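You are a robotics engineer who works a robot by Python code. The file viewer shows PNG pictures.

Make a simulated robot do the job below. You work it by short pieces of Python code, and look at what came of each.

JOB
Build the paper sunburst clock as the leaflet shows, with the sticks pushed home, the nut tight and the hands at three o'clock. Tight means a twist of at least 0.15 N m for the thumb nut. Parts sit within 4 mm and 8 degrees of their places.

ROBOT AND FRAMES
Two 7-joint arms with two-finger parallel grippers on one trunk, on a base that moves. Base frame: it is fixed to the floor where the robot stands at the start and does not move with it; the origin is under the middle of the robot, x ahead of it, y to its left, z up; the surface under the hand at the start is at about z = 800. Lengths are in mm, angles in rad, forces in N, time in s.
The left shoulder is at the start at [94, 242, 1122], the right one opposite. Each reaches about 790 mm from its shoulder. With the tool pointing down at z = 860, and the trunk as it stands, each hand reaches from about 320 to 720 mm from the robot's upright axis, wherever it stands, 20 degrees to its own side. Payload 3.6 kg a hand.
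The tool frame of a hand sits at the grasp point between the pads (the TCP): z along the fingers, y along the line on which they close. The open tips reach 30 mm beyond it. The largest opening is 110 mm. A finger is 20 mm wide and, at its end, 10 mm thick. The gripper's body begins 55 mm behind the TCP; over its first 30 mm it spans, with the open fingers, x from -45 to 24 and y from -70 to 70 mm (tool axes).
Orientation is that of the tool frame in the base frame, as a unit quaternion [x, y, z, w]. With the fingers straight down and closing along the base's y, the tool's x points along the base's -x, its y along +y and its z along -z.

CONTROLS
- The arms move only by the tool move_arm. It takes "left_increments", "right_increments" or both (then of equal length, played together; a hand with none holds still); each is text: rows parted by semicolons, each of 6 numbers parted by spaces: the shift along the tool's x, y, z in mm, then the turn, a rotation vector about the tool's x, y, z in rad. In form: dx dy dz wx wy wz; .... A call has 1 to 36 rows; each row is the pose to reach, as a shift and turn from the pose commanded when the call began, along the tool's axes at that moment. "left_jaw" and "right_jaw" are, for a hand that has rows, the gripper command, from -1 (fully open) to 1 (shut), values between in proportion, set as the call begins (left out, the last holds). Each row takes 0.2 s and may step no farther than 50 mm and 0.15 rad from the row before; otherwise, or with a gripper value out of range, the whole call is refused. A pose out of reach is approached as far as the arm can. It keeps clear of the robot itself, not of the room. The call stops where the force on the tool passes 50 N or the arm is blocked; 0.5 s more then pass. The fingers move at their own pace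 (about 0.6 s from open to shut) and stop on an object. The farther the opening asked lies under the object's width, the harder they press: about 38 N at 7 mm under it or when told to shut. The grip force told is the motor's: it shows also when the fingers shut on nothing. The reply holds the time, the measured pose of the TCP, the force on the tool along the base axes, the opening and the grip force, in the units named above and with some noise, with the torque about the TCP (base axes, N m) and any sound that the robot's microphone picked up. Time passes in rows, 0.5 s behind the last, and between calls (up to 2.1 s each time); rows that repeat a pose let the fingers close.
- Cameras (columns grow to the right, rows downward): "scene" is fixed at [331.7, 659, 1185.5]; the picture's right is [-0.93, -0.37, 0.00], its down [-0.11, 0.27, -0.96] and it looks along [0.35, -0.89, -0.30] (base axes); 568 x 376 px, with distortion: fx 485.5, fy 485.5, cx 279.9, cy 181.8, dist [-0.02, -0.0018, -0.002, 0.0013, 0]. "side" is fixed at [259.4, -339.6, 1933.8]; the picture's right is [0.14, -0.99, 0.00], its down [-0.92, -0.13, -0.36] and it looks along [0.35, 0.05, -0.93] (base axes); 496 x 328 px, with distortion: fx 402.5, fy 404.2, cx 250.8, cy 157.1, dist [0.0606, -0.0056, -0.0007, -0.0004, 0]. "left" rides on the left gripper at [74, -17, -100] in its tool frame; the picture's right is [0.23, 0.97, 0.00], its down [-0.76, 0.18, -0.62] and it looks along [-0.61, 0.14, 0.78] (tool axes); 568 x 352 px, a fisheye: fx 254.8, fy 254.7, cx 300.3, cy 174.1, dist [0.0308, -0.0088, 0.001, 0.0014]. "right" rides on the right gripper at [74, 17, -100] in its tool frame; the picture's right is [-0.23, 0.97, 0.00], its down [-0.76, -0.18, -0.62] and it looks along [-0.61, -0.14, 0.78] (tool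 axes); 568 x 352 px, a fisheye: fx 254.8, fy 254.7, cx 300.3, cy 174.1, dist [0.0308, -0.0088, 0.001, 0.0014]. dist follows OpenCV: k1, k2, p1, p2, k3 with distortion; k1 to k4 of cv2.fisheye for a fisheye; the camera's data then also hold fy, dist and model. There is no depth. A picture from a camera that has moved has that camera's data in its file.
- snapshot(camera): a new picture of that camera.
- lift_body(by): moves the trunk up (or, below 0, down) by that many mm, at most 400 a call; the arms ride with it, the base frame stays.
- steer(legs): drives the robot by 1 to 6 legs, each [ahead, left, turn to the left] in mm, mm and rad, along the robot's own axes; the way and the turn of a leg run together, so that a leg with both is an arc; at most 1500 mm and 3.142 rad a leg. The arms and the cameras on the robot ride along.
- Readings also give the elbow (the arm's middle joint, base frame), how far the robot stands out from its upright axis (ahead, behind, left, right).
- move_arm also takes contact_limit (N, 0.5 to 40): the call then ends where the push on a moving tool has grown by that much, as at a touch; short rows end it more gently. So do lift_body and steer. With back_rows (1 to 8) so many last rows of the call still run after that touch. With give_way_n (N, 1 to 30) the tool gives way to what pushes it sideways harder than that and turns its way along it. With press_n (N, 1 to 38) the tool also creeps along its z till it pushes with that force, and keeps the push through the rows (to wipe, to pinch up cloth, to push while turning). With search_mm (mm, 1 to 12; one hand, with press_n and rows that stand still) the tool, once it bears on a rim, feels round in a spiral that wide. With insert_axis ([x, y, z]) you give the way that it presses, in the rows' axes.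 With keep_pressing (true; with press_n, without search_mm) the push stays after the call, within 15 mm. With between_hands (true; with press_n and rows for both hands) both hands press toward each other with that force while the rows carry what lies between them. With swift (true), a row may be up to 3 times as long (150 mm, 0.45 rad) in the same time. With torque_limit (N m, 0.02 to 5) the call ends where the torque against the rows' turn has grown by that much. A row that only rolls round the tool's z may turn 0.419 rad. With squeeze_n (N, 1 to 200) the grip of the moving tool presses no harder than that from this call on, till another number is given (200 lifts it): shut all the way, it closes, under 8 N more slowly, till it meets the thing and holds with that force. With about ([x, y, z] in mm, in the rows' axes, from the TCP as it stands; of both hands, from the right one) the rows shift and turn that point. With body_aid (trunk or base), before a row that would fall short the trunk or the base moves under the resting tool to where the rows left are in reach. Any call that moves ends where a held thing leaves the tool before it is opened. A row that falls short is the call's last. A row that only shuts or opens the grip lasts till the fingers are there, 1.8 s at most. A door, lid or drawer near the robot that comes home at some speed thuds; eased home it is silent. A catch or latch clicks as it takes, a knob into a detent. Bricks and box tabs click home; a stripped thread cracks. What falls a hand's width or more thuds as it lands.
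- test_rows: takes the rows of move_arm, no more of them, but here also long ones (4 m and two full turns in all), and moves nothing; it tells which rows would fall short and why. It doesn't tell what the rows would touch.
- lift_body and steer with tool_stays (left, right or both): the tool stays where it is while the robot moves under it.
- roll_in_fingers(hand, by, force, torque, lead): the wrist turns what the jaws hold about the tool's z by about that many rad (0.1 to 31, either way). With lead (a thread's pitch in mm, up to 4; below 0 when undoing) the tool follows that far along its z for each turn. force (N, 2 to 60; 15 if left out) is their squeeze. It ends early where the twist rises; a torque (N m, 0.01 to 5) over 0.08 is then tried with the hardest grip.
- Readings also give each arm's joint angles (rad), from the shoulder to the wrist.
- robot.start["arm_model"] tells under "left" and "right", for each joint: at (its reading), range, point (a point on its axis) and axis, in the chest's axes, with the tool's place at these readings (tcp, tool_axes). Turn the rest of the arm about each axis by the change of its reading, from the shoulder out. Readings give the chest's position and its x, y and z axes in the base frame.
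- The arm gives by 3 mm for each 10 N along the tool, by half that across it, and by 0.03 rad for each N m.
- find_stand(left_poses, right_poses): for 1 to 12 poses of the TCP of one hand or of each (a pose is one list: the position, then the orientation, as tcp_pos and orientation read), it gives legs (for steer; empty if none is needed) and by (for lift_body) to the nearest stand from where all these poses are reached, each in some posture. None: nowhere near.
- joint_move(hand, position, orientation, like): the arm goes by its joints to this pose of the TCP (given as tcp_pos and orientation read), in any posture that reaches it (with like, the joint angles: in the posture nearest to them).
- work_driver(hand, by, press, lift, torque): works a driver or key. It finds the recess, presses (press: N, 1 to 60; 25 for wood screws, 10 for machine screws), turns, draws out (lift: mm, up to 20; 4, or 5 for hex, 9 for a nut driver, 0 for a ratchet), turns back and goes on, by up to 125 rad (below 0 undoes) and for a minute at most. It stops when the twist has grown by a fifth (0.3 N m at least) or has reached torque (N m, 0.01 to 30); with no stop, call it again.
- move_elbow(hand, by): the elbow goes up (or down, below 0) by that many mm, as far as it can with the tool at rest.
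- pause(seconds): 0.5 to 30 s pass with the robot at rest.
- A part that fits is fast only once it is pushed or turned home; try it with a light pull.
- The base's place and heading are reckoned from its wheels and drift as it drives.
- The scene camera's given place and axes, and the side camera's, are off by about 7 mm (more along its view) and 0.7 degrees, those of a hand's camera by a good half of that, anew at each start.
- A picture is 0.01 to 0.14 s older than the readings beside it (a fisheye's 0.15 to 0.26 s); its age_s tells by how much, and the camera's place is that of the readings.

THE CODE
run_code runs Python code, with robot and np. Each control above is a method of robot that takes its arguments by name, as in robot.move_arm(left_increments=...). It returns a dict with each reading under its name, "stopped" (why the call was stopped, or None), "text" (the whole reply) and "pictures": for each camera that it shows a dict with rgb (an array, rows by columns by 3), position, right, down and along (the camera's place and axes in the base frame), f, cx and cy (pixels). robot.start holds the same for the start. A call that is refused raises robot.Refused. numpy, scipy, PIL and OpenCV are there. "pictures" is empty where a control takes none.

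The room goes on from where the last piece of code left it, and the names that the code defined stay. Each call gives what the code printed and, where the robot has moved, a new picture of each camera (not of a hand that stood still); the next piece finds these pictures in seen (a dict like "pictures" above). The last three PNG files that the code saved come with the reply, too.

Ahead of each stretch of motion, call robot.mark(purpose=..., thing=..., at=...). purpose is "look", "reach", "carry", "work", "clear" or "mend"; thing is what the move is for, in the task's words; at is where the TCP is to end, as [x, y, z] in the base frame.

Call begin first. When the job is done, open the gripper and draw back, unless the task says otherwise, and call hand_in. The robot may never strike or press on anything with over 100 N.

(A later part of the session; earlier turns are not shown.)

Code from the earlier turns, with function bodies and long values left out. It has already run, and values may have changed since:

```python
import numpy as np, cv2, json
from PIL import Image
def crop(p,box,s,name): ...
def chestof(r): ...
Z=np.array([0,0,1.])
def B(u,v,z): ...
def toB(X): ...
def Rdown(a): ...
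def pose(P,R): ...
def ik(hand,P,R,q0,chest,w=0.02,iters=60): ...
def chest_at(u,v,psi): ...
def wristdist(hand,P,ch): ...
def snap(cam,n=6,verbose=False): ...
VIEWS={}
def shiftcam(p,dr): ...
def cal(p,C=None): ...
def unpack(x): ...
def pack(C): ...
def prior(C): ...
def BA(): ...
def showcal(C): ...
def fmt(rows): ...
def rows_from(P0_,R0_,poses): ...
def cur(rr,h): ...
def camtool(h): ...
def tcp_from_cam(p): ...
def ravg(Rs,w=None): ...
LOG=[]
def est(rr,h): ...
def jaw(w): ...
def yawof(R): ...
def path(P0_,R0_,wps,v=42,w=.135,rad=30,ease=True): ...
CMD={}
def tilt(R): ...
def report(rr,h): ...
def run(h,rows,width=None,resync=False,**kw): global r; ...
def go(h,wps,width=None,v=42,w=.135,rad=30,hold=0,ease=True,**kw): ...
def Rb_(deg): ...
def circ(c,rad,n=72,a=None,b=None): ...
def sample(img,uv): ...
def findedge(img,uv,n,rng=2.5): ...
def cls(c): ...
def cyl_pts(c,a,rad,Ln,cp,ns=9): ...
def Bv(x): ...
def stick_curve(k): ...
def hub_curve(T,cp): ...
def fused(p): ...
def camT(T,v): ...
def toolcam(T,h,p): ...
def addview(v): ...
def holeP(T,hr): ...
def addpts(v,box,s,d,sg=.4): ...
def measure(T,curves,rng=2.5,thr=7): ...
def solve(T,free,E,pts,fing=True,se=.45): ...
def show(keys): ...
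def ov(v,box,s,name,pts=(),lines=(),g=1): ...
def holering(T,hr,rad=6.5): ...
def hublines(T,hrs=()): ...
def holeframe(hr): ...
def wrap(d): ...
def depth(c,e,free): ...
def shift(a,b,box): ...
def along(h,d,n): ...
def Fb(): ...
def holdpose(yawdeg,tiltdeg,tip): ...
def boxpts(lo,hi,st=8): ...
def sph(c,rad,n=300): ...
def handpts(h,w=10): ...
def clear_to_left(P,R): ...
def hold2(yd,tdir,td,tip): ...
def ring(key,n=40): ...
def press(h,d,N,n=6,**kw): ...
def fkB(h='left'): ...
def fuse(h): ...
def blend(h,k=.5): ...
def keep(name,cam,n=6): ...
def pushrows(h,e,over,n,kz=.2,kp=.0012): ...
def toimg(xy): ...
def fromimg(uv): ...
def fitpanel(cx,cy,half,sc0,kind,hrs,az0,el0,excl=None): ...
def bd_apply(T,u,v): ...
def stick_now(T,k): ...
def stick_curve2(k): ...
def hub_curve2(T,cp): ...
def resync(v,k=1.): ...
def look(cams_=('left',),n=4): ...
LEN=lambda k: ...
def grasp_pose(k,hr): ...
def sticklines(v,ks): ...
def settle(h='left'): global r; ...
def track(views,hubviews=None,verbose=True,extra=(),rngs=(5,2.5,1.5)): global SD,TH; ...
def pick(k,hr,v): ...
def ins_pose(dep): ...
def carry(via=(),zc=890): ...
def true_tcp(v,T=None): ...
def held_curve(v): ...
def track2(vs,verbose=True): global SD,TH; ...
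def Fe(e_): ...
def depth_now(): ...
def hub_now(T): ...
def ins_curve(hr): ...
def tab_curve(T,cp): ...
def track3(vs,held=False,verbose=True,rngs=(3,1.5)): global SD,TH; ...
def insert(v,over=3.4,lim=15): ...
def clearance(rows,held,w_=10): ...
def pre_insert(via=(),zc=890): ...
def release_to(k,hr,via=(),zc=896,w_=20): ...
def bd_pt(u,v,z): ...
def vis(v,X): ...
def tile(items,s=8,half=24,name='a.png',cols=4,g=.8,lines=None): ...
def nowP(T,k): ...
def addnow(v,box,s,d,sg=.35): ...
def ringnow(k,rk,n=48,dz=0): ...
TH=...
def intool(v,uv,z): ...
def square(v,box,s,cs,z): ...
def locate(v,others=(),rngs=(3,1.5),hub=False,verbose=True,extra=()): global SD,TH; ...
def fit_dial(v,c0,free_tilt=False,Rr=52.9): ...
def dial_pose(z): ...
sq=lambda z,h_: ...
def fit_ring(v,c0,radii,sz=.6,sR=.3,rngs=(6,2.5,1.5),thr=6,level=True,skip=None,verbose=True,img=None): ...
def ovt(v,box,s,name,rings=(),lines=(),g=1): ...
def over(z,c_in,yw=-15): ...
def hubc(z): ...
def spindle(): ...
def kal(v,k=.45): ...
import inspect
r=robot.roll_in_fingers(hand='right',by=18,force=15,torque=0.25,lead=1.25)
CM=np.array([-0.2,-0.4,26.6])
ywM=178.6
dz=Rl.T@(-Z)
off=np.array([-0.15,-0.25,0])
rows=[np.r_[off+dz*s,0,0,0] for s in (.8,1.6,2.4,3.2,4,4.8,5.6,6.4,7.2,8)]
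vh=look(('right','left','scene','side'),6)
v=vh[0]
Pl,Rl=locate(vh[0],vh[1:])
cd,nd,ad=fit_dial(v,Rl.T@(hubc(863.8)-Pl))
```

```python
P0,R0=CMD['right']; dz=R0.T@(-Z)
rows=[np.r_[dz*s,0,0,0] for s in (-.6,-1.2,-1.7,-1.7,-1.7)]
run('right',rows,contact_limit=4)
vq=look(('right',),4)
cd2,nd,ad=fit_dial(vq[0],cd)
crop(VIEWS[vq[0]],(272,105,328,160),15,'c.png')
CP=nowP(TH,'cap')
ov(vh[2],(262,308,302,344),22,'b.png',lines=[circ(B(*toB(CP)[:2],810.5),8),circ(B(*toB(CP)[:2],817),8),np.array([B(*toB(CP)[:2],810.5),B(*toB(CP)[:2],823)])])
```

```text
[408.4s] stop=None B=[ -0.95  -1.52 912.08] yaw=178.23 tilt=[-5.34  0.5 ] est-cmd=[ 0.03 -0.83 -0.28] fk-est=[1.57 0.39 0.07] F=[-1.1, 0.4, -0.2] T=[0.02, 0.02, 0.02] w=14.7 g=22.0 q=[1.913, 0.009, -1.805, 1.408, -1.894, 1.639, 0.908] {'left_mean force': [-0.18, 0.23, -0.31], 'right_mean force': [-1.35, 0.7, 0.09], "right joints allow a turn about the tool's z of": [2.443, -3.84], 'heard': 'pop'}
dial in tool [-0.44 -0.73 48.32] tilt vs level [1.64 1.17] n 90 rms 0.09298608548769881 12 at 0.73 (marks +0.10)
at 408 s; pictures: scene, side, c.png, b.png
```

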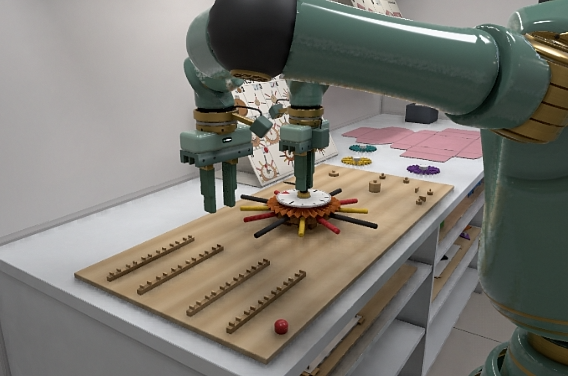

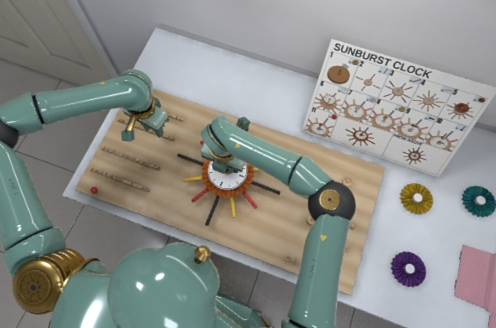

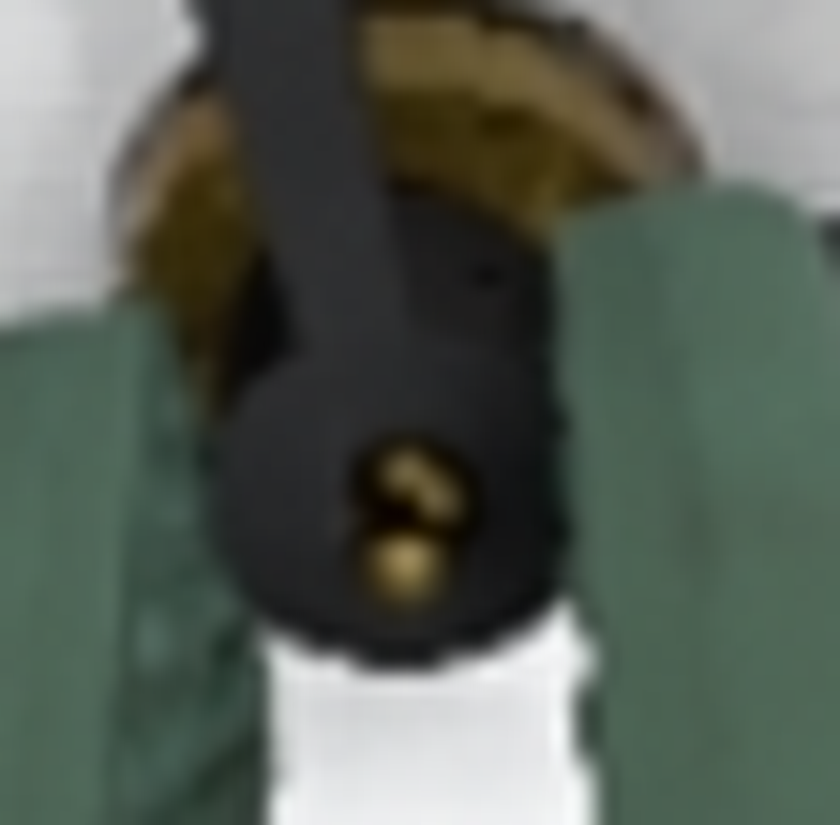

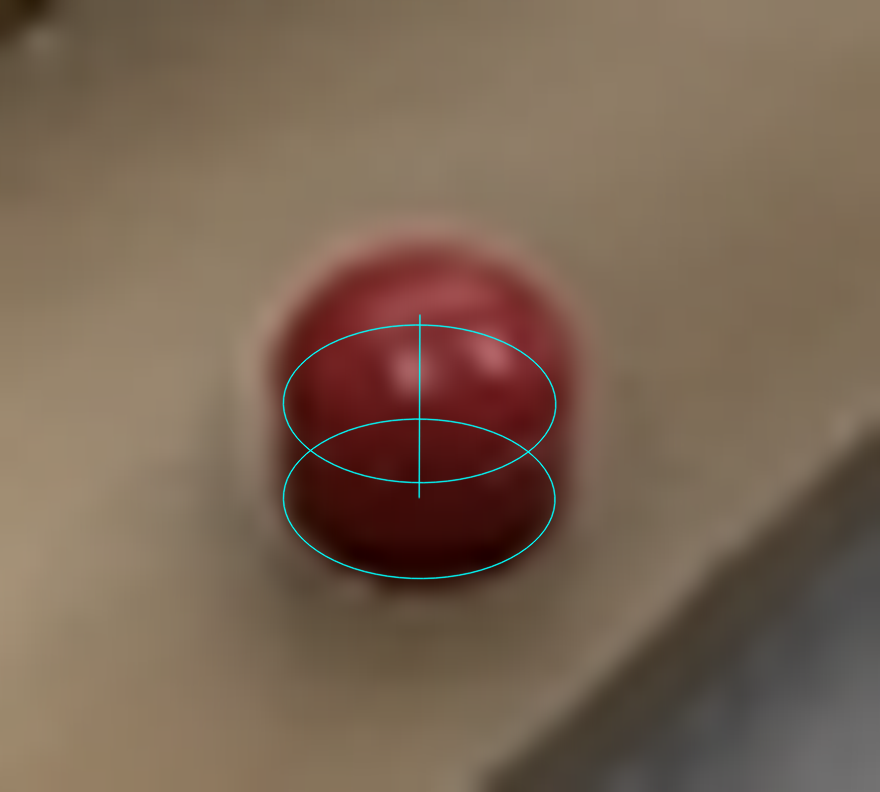

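```python
P0,R0=CMD['right']; dz=R0.T@(-Z)
off=R0.T@np.array([-0.4,0.15,0])
robot.mark(purpose='mend',thing='minute hand',at=[float(a) for a in over(884,CM,ywM)[0]])
rows=[np.r_[off*min(1,i+1)+dz*s,0,0,0] for i,s in enumerate((-4,-9,-13,-12,-9,-6.5,-5,-4,-3,-2,-1,0,.8,1.6,2.4,3.2,4,4.8))]
run('right',rows,contact_limit=9)
settle('right')
vh=look(('right','left','scene','side'),6); v=vh[0]
Pl,Rl=locate(vh[0],vh[1:])
cd,nd,ad=fit_dial(v,Rl.T@(hubc(863.8)-Pl))
crop(VIEWS[v],(272,105,328,160),15,'c.png')
```

```text
[412.9s] stop=stopped in row 18 (right hand): the force on the tool changed by as much as was asked; the commanded pose now lies on the row's line, as far along as the tool got B=[ -1.36  -1.62 910.58] yaw=178.30 tilt=[-7.45 -0.63] est-cmd=[0. 0. 0.] fk-est=[ 0.52  1.07 -0.43] F=[-2.7, -0.1, 1.6] T=[-0.03, 0.04, 0.0] w=14.7 g=22.0 q=[1.909, 0.009, -1.806, 1.412, -1.895, 1.635, 0.913] {"right joints allow a turn about the tool's z of": [2.443, -3.84], 'heard': 'snap', 'stopped in row 18 (right hand)': "the force on the tool changed by as much as was asked; the commanded pose now lies on the row's line, as far along as the tool got"}
[413.4s] stop=None B=[ -1.37  -1.62 910.59] yaw=178.25 tilt=[-6.4  -0.64] est-cmd=[-0.01  0.    0.01] fk-est=[ 0.53  1.12 -0.44] F=[-1.8, -0.5, 1.6] T=[0.0, 0.02, 0.01] w=14.7 g=22.6 q=[1.909, 0.009, -1.806, 1.412, -1.895, 1.635, 0.913] {'left_mean force': [0.09, 0.02, 0.0], 'right_mean force': [-1.8, -0.32, 1.79]}
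hub 0.84 -2.28 -12.1 N [ 1.41 -1.06 -1.51] +- [0.27 0.27 0.25] tcp [  0.2   -3.03 910.88] yaw 178.30 tilt [-5.04 -2.29] n 125
dial in tool [ 0.23 -0.6  47.29] tilt vs level [-0.86  1.72] n 91 rms 0.07206550419690456 12 at 0.69 (marks +0.07)
at 413 s; pictures: scene, side, c.png
```

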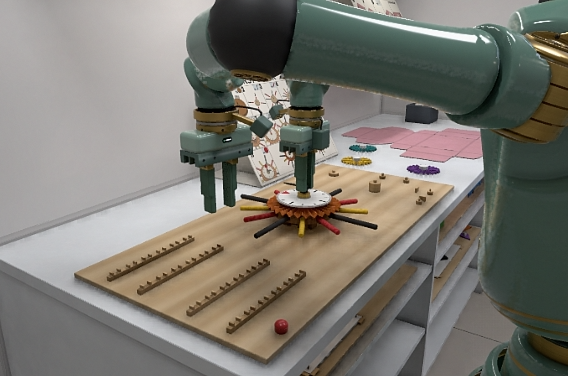

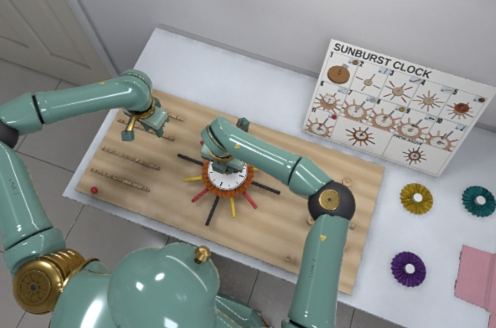

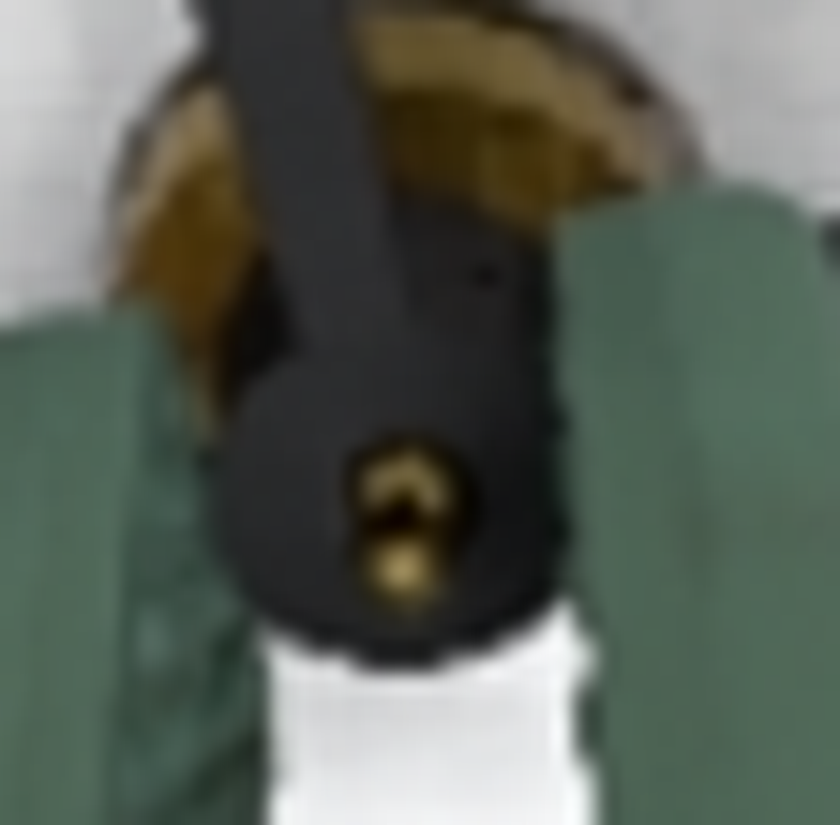

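```python
P0,R0=CMD['right']; dz=R0.T@(-Z)
off=R0.T@np.array([-0.3,-0.05,0])
robot.mark(purpose='work',thing='minute hand',at=[float(a) for a in P0+1.5*Z])
rows=[np.r_[off+dz*s,0,0,0] for s in (-.5,-1.0,-1.5,-1.5,-1.5)]
run('right',rows,contact_limit=4)
vq=look(('right',),4)
cd2,nd,ad=fit_dial(vq[0],cd)
```

```text
[414.6s] stop=None B=[ -1.63  -1.42 911.09] yaw=178.20 tilt=[-7.07 -2.79] est-cmd=[ 0.08  0.3  -0.99] fk-est=[1.09 0.62 0.39] F=[0.6, 0.8, 0.3] T=[-0.03, -0.01, 0.0] w=14.7 g=21.9 q=[1.913, 0.01, -1.806, 1.415, -1.895, 1.635, 0.913] {'left_mean force': [-0.16, 0.27, -0.26], 'right_mean force': [-0.5, 0.19, 0.37], "right joints allow a turn about the tool's z of": [2.443, -3.84], 'heard': 'pop'}
dial in tool [-0.11 -0.84 48.43] tilt vs level [-0.57  0.98] n 87 rms 0.07737994882770945 12 at 0.74 (marks -0.01)
at 415 s; pictures: scene, side
```

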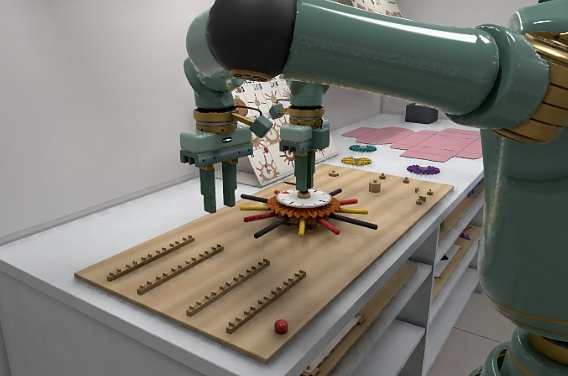

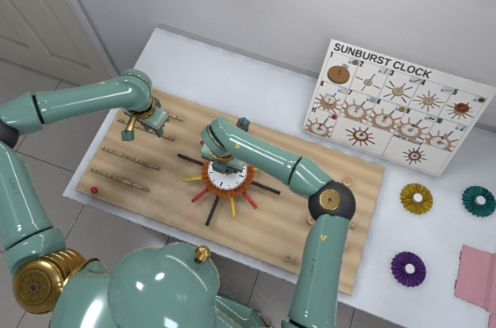

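```python
P0,R0=CMD['right']; dz=R0.T@(-Z)
robot.mark(purpose='mend',thing='minute hand',at=[float(a) for a in over(884,CM,ywM)[0]])
rows=[np.r_[dz*s,0,0,0] for s in (-4,-9,-13,-12,-9,-6.5,-5,-4,-3,-2,-1,0,1,2,3,4,5,6,7,8,9,10,11)]
run('right',rows,width=0,squeeze_n=38,contact_limit=18)
settle('right')
vh=look(('right','left','scene','side'),6); v=vh[0]
Pl,Rl=locate(vh[0],vh[1:])
cd,nd,ad=fit_dial(v,Rl.T@(hubc(863.8)-Pl))
crop(VIEWS[v],(272,105,328,160),15,'c.png')
crop(VIEWS[vh[2]],(280,170,330,210),18,'b.png')
```

```text
[419.5s] stop=stopped in row 22 (right hand): the force on the tool changed by as much as was asked; the commanded pose now lies on the row's line, as far along as the tool got B=[ -1.18  -1.66 910.19] yaw=178.20 tilt=[-5.8  -1.24] est-cmd=[0. 0. 0.] fk-est=[0.88 0.72 0.01] F=[-1.0, -0.5, 2.2] T=[0.04, 0.01, -0.02] w=14.5 g=38.6 q=[1.911, 0.009, -1.808, 1.412, -1.895, 1.634, 0.913] {"right joints allow a turn about the tool's z of": [2.443, -3.84], 'stopped in row 22 (right hand)': "the force on the tool changed by as much as was asked; the commanded pose now lies on the row's line, as far along as the tool got"}
[420.0s] stop=None B=[ -1.27  -1.7  910.27] yaw=178.21 tilt=[-5.47 -1.73] est-cmd=[-0.1  -0.02  0.08] fk-est=[0.87 1.49 0.41] F=[1.2, 0.3, 2.4] T=[0.02, 0.01, -0.02] w=14.5 g=38.2 q=[1.911, 0.01, -1.806, 1.415, -1.895, 1.632, 0.915] {'left_mean force': [0.49, -0.26, -0.01], 'right_mean force': [-0.26, 0.2, 2.17]}
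hub 0.84 -1.94 -11.6 N [ 1.05 -1.06 -1.62] +- [0.27 0.27 0.26] tcp [  0.49  -2.62 910.96] yaw 178.29 tilt [-4.07 -3.48] n 125
dial in tool [-0.16 -0.41 47.31] tilt vs level [-1.19  3.62] n 88 rms 0.0799562632961231 12 at 0.68 (marks +0.06)
at 420 s; pictures: scene, side, c.png, b.png
```

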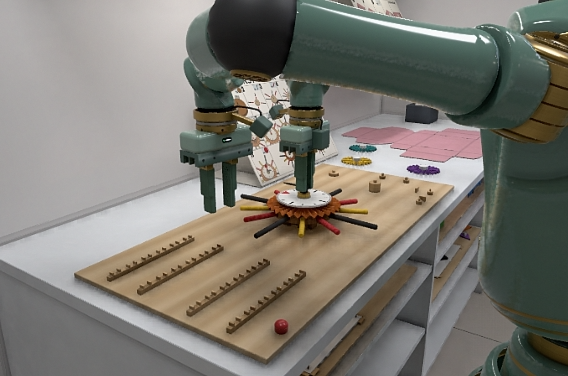

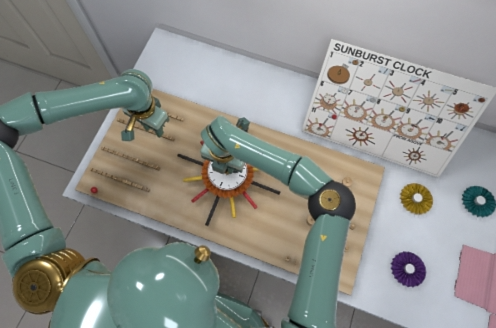

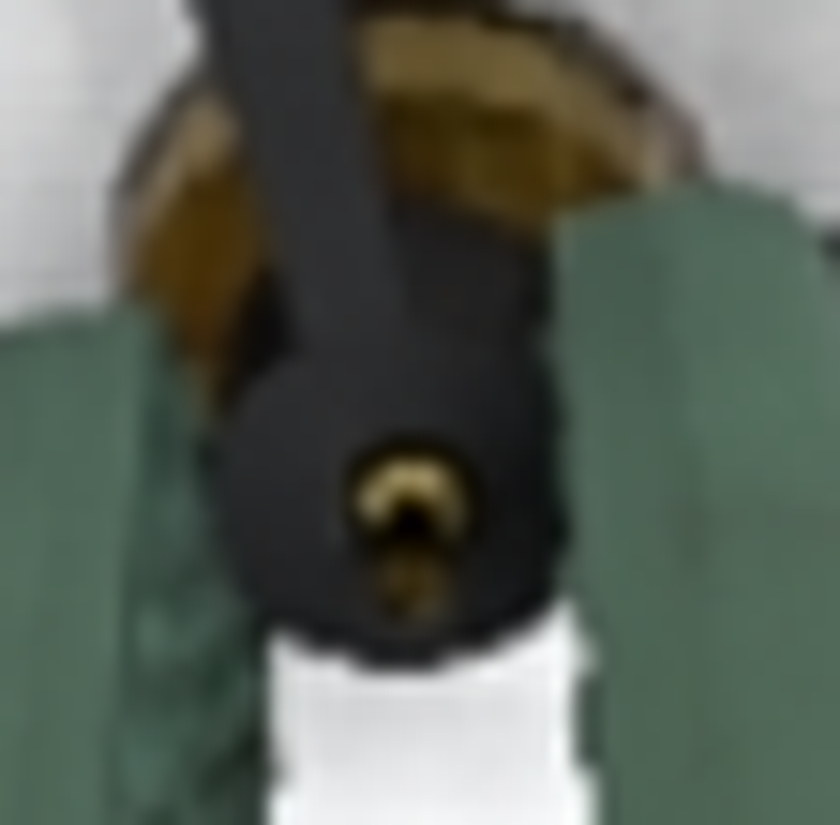

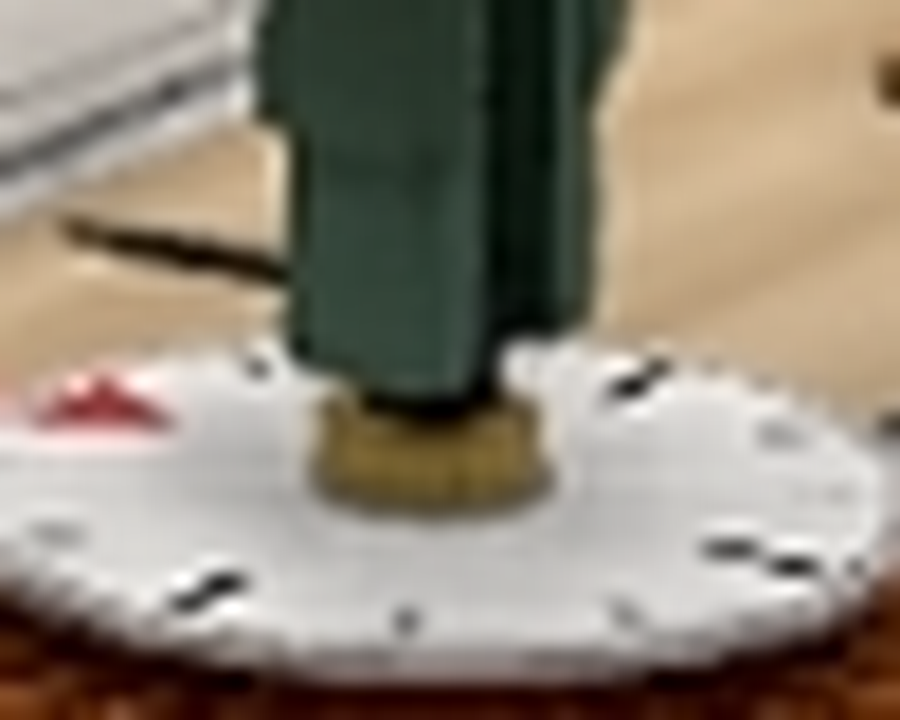

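```python
P0,R0=CMD['right']; dz=R0.T@(-Z)
robot.mark(purpose='work',thing='minute hand',at=[float(a) for a in P0+1.0*Z])
rows=[np.r_[-dz*s,0,0,0] for s in np.r_[.25,.5,np.arange(.62,2.3,.12)]]
run('right',rows,contact_limit=3.2)
vq=look(('right',),4)
cd2,nd,ad=fit_dial(vq[0],cd)
print(r['text'][-400:])
```

```text
[423.5s] stop=None B=[ -1.28  -0.77 912.37] yaw=178.12 tilt=[-7.13  0.99] est-cmd=[0.09 0.89 0.01] fk-est=[1.12 0.57 0.05] F=[-0.7, 0.3, -0.7] T=[-0.02, 0.02, -0.01] w=14.5 g=37.8 q=[1.915, 0.007, -1.806, 1.41, -1.892, 1.637, 0.911] {"right joints allow a turn about the tool's z of": [2.443, -3.84]}
dial in tool [-0.23 -0.72 48.37] tilt vs level [-0.42  1.58] n 86 rms 0.06557691822875315 12 at 0.72 (marks +0.09)
.806, 1.41, -1.892, 1.637, 0.911]
right_elbow: [478.1, -472.3, 1157.0]
right joints allow a turn about the tool's z of: [2.443, -3.84]
trunk travel left (down, up): [-239.0, 524.0]
robot x, y, heading: [129.8, -175.9, -0.214]
stands out: [590.0, 306.0, 542.0, 300.0]
chest position: [203.9, -189.1, 1125.4]
chest axes: [[0.9558, -0.2074, -0.2085], [0.2121, 0.9773, -0.0001], [0.2038, -0.0441, 0.978]]
at 424 s; pictures: scene, side
```

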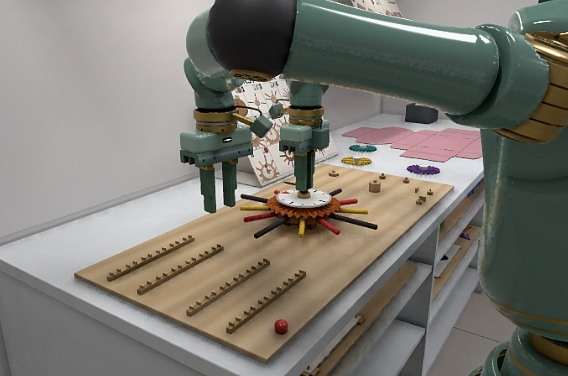

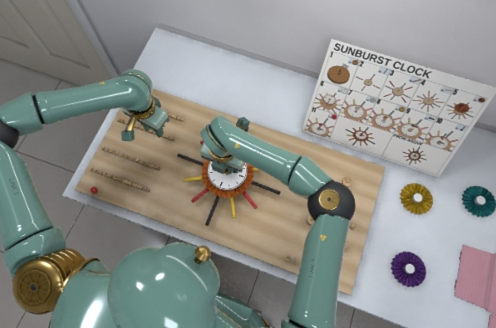

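```python
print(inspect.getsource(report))
print(len(LOG),LOG[0][1]['time_s'],[ (e[1]['time_s'],e[1]['text'][e[1]['text'].find('heard'):][:40]) for e in LOG if 'heard' in e[1]['text']])
for e in LOG:
    rr=e[1]; h=e[0]
    if rr['time_s']>215: break
    F=np.array(rr.get(h+'_mean force',rr[h+'_force']))
    print(rr['time_s'],h[0],np.round(toB(e[2]),1),'r %.1f'%np.hypot(*(toB(e[2])[:2]-[0,-2])),'F',np.round(F,1),'w',rr[h+'_grip_width'],'g',rr[h+'_grasp_force'],(rr['stopped'] or '')[:70])
```

```text
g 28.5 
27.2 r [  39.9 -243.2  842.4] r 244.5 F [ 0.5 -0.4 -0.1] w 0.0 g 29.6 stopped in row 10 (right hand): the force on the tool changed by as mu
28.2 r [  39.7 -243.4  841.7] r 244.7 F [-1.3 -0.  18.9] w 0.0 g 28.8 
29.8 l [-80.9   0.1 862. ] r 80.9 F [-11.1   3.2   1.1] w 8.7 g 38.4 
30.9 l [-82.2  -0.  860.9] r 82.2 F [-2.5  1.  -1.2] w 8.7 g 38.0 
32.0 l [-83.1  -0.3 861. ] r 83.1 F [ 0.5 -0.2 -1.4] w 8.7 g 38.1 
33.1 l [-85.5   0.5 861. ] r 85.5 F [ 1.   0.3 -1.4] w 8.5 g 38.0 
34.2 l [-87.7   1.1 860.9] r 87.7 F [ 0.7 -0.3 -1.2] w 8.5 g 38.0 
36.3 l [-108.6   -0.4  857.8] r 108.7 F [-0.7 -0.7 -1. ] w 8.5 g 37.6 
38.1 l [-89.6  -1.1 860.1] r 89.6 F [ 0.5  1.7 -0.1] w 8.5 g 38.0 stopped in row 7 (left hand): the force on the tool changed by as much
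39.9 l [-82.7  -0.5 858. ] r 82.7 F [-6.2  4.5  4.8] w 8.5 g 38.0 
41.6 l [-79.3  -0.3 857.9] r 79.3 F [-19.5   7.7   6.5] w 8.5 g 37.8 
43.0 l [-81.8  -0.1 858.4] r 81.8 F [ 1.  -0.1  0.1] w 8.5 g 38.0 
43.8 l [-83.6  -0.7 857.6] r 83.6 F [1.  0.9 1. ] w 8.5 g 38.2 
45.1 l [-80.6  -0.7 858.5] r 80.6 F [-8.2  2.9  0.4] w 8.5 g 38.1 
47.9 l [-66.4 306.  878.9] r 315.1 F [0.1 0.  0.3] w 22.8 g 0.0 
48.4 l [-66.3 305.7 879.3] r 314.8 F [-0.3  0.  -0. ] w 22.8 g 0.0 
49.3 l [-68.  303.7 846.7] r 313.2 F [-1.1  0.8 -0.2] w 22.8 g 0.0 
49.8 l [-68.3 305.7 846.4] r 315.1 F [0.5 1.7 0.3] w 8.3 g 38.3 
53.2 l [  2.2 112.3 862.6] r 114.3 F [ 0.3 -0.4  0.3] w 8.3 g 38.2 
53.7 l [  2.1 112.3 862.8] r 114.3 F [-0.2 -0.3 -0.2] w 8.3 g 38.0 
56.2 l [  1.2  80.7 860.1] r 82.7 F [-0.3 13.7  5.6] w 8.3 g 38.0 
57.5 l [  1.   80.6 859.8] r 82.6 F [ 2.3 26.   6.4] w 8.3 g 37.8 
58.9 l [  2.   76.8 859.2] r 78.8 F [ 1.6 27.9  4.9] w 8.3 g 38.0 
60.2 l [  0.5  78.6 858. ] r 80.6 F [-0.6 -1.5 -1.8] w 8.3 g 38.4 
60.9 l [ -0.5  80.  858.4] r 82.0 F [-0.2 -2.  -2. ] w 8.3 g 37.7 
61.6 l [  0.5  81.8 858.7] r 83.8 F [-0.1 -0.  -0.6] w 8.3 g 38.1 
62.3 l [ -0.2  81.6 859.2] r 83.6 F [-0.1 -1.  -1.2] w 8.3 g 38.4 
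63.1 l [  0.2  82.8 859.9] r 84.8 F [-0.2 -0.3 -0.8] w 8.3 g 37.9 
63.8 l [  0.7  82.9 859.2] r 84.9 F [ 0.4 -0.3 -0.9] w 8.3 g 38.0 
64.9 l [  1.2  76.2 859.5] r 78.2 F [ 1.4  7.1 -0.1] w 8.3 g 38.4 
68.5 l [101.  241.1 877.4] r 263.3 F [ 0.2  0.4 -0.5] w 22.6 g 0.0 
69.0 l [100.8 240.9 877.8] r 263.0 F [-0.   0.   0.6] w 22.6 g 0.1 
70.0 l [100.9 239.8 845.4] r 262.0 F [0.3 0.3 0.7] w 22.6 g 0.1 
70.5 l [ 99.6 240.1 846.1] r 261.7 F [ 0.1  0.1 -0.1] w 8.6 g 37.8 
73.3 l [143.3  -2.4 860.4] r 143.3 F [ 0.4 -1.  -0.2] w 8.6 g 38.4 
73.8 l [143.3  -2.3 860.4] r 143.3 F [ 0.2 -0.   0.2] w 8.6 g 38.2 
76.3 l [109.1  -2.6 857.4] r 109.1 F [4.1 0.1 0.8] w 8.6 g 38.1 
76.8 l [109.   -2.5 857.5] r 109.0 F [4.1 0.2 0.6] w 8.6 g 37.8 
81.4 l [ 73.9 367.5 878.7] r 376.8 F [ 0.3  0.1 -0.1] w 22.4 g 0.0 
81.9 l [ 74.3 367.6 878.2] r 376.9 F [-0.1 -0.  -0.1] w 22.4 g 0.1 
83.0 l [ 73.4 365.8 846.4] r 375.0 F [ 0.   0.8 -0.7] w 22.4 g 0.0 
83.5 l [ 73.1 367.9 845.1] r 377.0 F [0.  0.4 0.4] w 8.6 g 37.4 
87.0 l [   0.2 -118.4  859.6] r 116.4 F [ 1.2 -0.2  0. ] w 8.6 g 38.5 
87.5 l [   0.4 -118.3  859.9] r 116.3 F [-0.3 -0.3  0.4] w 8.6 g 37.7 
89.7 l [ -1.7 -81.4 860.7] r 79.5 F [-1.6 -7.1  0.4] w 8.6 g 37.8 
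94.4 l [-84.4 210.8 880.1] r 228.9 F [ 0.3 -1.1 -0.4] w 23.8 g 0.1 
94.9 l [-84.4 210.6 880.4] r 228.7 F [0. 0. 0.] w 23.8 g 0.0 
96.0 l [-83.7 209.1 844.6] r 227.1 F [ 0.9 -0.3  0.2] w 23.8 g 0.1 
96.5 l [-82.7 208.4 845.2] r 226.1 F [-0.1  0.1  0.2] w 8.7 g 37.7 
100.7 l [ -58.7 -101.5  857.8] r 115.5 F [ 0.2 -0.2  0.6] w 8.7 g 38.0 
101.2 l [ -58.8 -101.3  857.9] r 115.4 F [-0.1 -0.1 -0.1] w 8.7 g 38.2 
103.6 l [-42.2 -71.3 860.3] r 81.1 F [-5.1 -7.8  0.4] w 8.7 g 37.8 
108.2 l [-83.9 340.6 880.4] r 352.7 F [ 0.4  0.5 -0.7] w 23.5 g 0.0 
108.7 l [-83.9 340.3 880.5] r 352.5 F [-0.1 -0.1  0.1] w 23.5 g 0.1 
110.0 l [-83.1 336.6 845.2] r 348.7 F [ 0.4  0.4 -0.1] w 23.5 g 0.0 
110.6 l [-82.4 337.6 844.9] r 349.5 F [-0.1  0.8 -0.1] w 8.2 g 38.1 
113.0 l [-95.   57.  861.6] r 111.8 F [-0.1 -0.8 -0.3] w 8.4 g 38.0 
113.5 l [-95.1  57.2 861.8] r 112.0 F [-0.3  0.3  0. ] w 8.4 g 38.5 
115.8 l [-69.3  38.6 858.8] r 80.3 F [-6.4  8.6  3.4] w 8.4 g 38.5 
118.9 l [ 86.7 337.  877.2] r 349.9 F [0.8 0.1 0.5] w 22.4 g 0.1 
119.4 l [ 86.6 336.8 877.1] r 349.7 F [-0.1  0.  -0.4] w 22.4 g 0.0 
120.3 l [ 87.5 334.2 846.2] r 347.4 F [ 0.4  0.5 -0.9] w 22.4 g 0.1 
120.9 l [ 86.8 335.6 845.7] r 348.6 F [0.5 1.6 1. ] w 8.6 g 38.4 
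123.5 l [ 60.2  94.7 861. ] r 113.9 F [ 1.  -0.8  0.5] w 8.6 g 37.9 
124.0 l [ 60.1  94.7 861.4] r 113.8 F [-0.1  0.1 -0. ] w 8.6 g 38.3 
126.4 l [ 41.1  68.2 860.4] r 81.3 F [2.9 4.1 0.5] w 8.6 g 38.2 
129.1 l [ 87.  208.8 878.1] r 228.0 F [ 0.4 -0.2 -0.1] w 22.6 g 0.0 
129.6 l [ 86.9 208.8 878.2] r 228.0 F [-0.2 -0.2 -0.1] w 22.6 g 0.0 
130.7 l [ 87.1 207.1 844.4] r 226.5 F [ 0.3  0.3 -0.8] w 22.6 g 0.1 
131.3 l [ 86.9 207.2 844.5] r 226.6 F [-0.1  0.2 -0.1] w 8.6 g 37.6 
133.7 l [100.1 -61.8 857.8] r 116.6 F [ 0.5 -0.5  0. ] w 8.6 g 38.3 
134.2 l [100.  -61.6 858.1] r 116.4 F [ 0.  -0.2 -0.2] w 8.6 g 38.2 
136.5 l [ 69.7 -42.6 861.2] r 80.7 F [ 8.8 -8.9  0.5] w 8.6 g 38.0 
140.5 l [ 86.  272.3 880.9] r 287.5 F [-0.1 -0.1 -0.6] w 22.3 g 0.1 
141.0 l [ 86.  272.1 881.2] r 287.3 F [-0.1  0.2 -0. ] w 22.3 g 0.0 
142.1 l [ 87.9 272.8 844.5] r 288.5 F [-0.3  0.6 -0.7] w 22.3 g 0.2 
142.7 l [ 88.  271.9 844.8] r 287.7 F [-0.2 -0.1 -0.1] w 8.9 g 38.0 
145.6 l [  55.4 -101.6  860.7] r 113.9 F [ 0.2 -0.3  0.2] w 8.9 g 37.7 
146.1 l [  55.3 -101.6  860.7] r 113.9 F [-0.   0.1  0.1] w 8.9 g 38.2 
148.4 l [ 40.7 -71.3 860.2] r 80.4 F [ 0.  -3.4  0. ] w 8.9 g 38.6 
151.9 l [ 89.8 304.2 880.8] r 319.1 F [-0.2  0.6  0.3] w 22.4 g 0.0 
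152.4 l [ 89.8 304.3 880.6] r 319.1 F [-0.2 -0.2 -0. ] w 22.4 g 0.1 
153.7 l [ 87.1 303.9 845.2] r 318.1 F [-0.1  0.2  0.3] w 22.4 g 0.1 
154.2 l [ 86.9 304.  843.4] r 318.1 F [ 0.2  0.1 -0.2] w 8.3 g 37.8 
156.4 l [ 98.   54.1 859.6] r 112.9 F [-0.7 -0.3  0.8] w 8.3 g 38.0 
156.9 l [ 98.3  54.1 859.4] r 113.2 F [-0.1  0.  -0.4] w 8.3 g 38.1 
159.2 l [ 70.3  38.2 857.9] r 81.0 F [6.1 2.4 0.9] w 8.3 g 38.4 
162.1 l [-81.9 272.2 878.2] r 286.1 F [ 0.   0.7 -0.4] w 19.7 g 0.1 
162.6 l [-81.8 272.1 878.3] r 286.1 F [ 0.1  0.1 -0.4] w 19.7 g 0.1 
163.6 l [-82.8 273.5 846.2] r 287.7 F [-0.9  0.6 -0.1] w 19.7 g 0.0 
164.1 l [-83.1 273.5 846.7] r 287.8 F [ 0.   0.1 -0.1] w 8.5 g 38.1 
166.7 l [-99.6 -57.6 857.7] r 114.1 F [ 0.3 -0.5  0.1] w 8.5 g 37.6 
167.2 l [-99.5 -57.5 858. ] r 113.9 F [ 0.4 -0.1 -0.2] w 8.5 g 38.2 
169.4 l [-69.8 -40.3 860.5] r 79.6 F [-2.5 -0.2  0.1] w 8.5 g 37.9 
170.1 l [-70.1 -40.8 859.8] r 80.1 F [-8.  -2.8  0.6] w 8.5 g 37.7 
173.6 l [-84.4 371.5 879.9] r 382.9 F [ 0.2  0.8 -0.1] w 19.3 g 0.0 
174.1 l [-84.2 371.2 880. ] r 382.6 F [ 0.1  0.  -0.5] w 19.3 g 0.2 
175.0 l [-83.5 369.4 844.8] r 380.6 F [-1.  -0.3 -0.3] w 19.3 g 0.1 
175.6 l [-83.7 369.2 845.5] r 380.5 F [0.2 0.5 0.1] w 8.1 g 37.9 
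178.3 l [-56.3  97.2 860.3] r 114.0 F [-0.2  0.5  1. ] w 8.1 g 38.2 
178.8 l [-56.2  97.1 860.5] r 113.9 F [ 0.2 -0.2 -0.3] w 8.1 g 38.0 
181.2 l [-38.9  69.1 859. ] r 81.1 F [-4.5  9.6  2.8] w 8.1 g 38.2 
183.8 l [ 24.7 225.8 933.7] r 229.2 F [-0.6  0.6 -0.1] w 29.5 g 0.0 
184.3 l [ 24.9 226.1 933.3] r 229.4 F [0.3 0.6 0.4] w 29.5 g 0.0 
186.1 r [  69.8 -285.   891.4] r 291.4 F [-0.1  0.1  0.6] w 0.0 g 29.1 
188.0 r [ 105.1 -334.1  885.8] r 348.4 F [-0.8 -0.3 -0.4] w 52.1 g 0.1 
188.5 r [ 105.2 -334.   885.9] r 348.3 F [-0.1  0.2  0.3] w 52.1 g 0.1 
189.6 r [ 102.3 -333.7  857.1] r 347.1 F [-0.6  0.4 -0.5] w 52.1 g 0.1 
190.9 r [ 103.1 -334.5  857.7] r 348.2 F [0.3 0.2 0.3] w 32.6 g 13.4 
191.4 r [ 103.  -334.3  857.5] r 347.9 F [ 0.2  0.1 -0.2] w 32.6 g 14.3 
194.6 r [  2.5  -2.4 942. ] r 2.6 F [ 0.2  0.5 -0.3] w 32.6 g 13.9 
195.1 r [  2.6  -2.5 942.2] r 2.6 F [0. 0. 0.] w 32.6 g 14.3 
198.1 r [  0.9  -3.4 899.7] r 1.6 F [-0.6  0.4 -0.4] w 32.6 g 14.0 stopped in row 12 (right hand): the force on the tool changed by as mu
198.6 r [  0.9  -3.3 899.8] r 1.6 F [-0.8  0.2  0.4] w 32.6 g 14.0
at 424 s; pictures: none, as the robot has not moved
```

```python
print(len(LOG),LOG[0][1]['time_s'],[ (e[1]['time_s'],e[1]['text'][e[1]['text'].find('heard'):][:20]) for e in LOG if 'heard' in e[1]['text']])
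for e in LOG:
    rr=e[1]; h=e[0]
    if rr['time_s']>30: break
    F=np.array(rr.get(h+'_mean force',rr[h+'_force']))
    print(rr['time_s'],h[0],np.round(toB(e[2]),1),'F',np.round(F,1),'w',rr[h+'_grip_width'],'g',rr[h+'_grasp_force'],(rr['stopped'] or '')[:50])
ks=list(VIEWS.keys()); print(ks[:60])
import os; print(sorted(os.listdir('.'))[:80])
sel=[k for k in ks if VIEWS[k]['cam'] in('left','right')][:20]
sheet=Image.new('RGB',(284*5,176*4))
from PIL import ImageDraw
for i,k in enumerate(sel):
    im=Image.fromarray(np.uint8(VIEWS[k]['rgb'])).resize((284,176)); ImageDraw.Draw(im).text((3,3),k,fill=(255,255,0)); sheet.paste(im,(284*(i%5),176*(i//5)))
sheet.save('a.png')
```

```text
199 5.5 [(390.8, 'heard: snap\nstopped '), (406.7, 'heard: snap\nstopped '), (408.4, 'heard: pop'), (412.9, 'heard: snap\nstopped '), (414.6, 'heard: pop')]
5.5 l [-70.1 242.2 894.5] F [-0.1  0.  -0.8] w 23.2 g 0.1 
6.8 l [-72.2 241.7 845.1] F [-0.4  0.  -0.5] w 23.2 g 0.1 
7.3 l [-71.9 241.  844.9] F [ 0.1  0.4 -0.2] w 8.7 g 38.2 
9.3 l [-118.7   46.9  890.4] F [-0.3  0.3  0.6] w 8.7 g 38.2 
10.5 l [-118.3   -0.7  859. ] F [ 0.1 -0.1 -0.4] w 8.7 g 37.7 
12.8 l [-84.8  -0.1 858.6] F [-0.8  2.5 -1.4] w 8.7 g 37.8 
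14.1 l [-82.9  -0.8 859.1] F [-0.8  1.8 -0.5] w 8.7 g 37.6 stopped in row 4 (left hand): the force on the too
15.9 l [-85.4  -0.9 860.3] F [ 0.4 -0.  -1.8] w 8.7 g 38.2 
17.6 l [-83.1  -0.7 859.2] F [-4.6  5.3  1.6] w 8.7 g 37.6 
19.1 l [-80.9  -0.3 859.4] F [-9.2  2.4  1.4] w 8.7 g 37.9 
20.9 l [-83.3  -1.  860. ] F [ 0.6 -0.3 -0.8] w 8.7 g 38.1 
22.0 l [-85.4  -0.3 859.9] F [ 0.7  0.7 -1.5] w 8.7 g 37.7 
24.7 r [  40.8 -245.1  875.3] F [-0.5 -0.1  0.8] w 0.0 g 28.5 
27.2 r [  39.9 -243.2  842.4] F [ 0.5 -0.4 -0.1] w 0.0 g 29.6 stopped in row 10 (right hand): the force on the t
28.2 r [  39.7 -243.4  841.7] F [-1.3 -0.  18.9] w 0.0 g 28.8 
29.8 l [-80.9   0.1 862. ] F [-11.1   3.2   1.1] w 8.7 g 38.4 
['scene0', 'side0', 'left0', 'right0', 'left1', 'right1', 'left2', 'scene2', 'left3', 'left4', 'scene4', 'left5', 'scene5', 'scene6', 'side6', 'scene7', 'scene8', 'scene9', 'scene10', 'right2', 'right3', 'scene11', 'scene12', 'scene13', 'scene14', 'left14', 'right14', 'scene15', 'right15', 'scene16', 'right16', 'left16', 'scene17', 'scene18', 'side18', 'left18', 'right18', 'left21', 'scene21', 'side21', 'left22', 'scene22', 'side22', 'right22', 'left23', 'left24', 'scene24', 'side24', 'left25', 'scene25', 'side25', 'scene26', 'scene27', 'scene28', 'left29', 'scene29', 'side29', 'right29', 'left30', 'scene30']
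['.link', '.mark', '.new', '.shown', 'a.png', 'b.png', 'c.png', 'now.json', 'pics', 'printed.txt']
at 424 s; pictures: a.png
```

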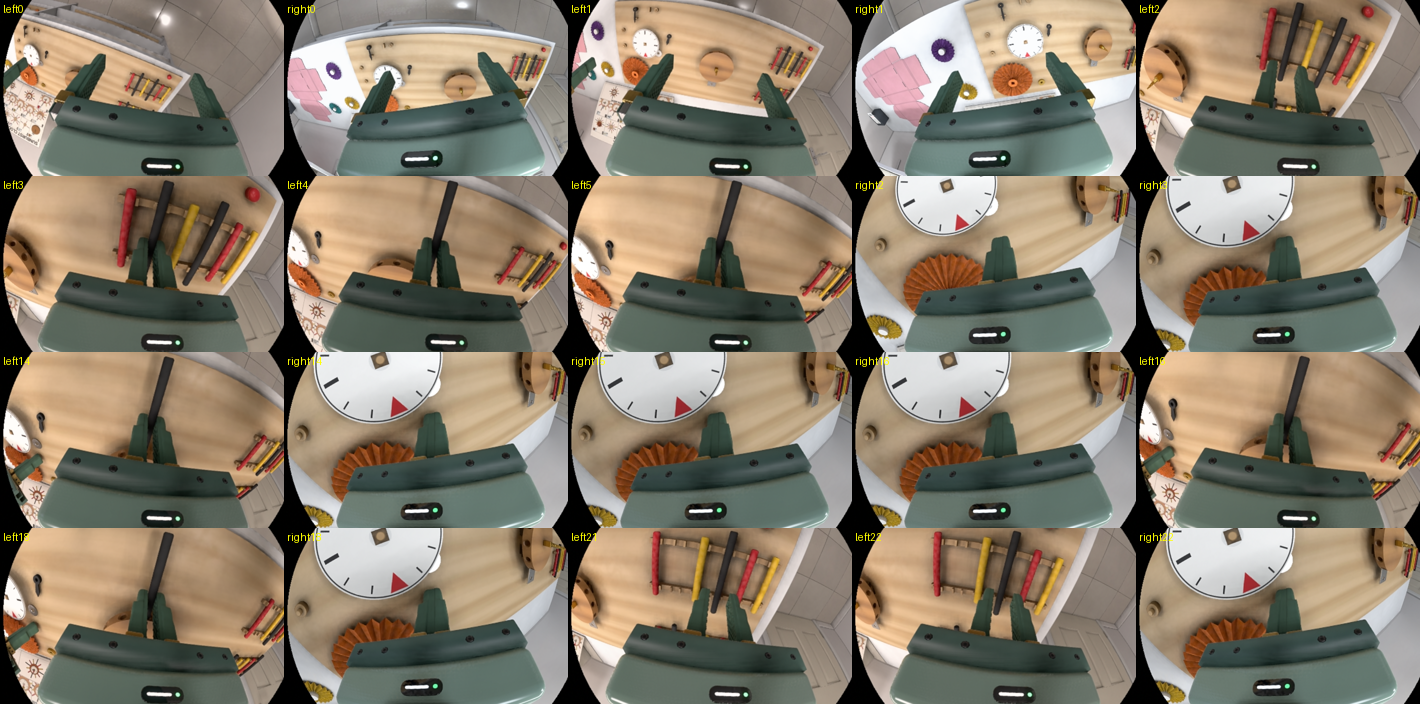

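```python
acc=0
for i in range(12):
    s=robot.snapshot(camera='side'); p=s['pictures']['side']; acc=acc+p['rgb'].astype(float)
im=np.uint8(acc/12)
src=np.float32([[333,39],[477,85],[447,177],[303,131]]); W,H=1400,900
M=cv2.getPerspectiveTransform(src,np.float32([[0,0],[W,0],[W,H],[0,H]]))
Image.fromarray(cv2.warpPerspective(im,M,(W,H),flags=cv2.INTER_LANCZOS4)).save('a.png')
im=Image.fromarray(np.uint8(VIEWS['left0']['rgb'])).crop((0,150,130,300)).rotate(180).resize((130*7,150*7),Image.LANCZOS); im.save('b.png')
im=Image.fromarray(np.uint8(VIEWS['left4']['rgb'])).crop((0,190,130,352)).rotate(180).resize((130*6,162*6),Image.LANCZOS); im.save('c.png')
```

```text
at 424 s; pictures: a.png, b.png, c.png
```

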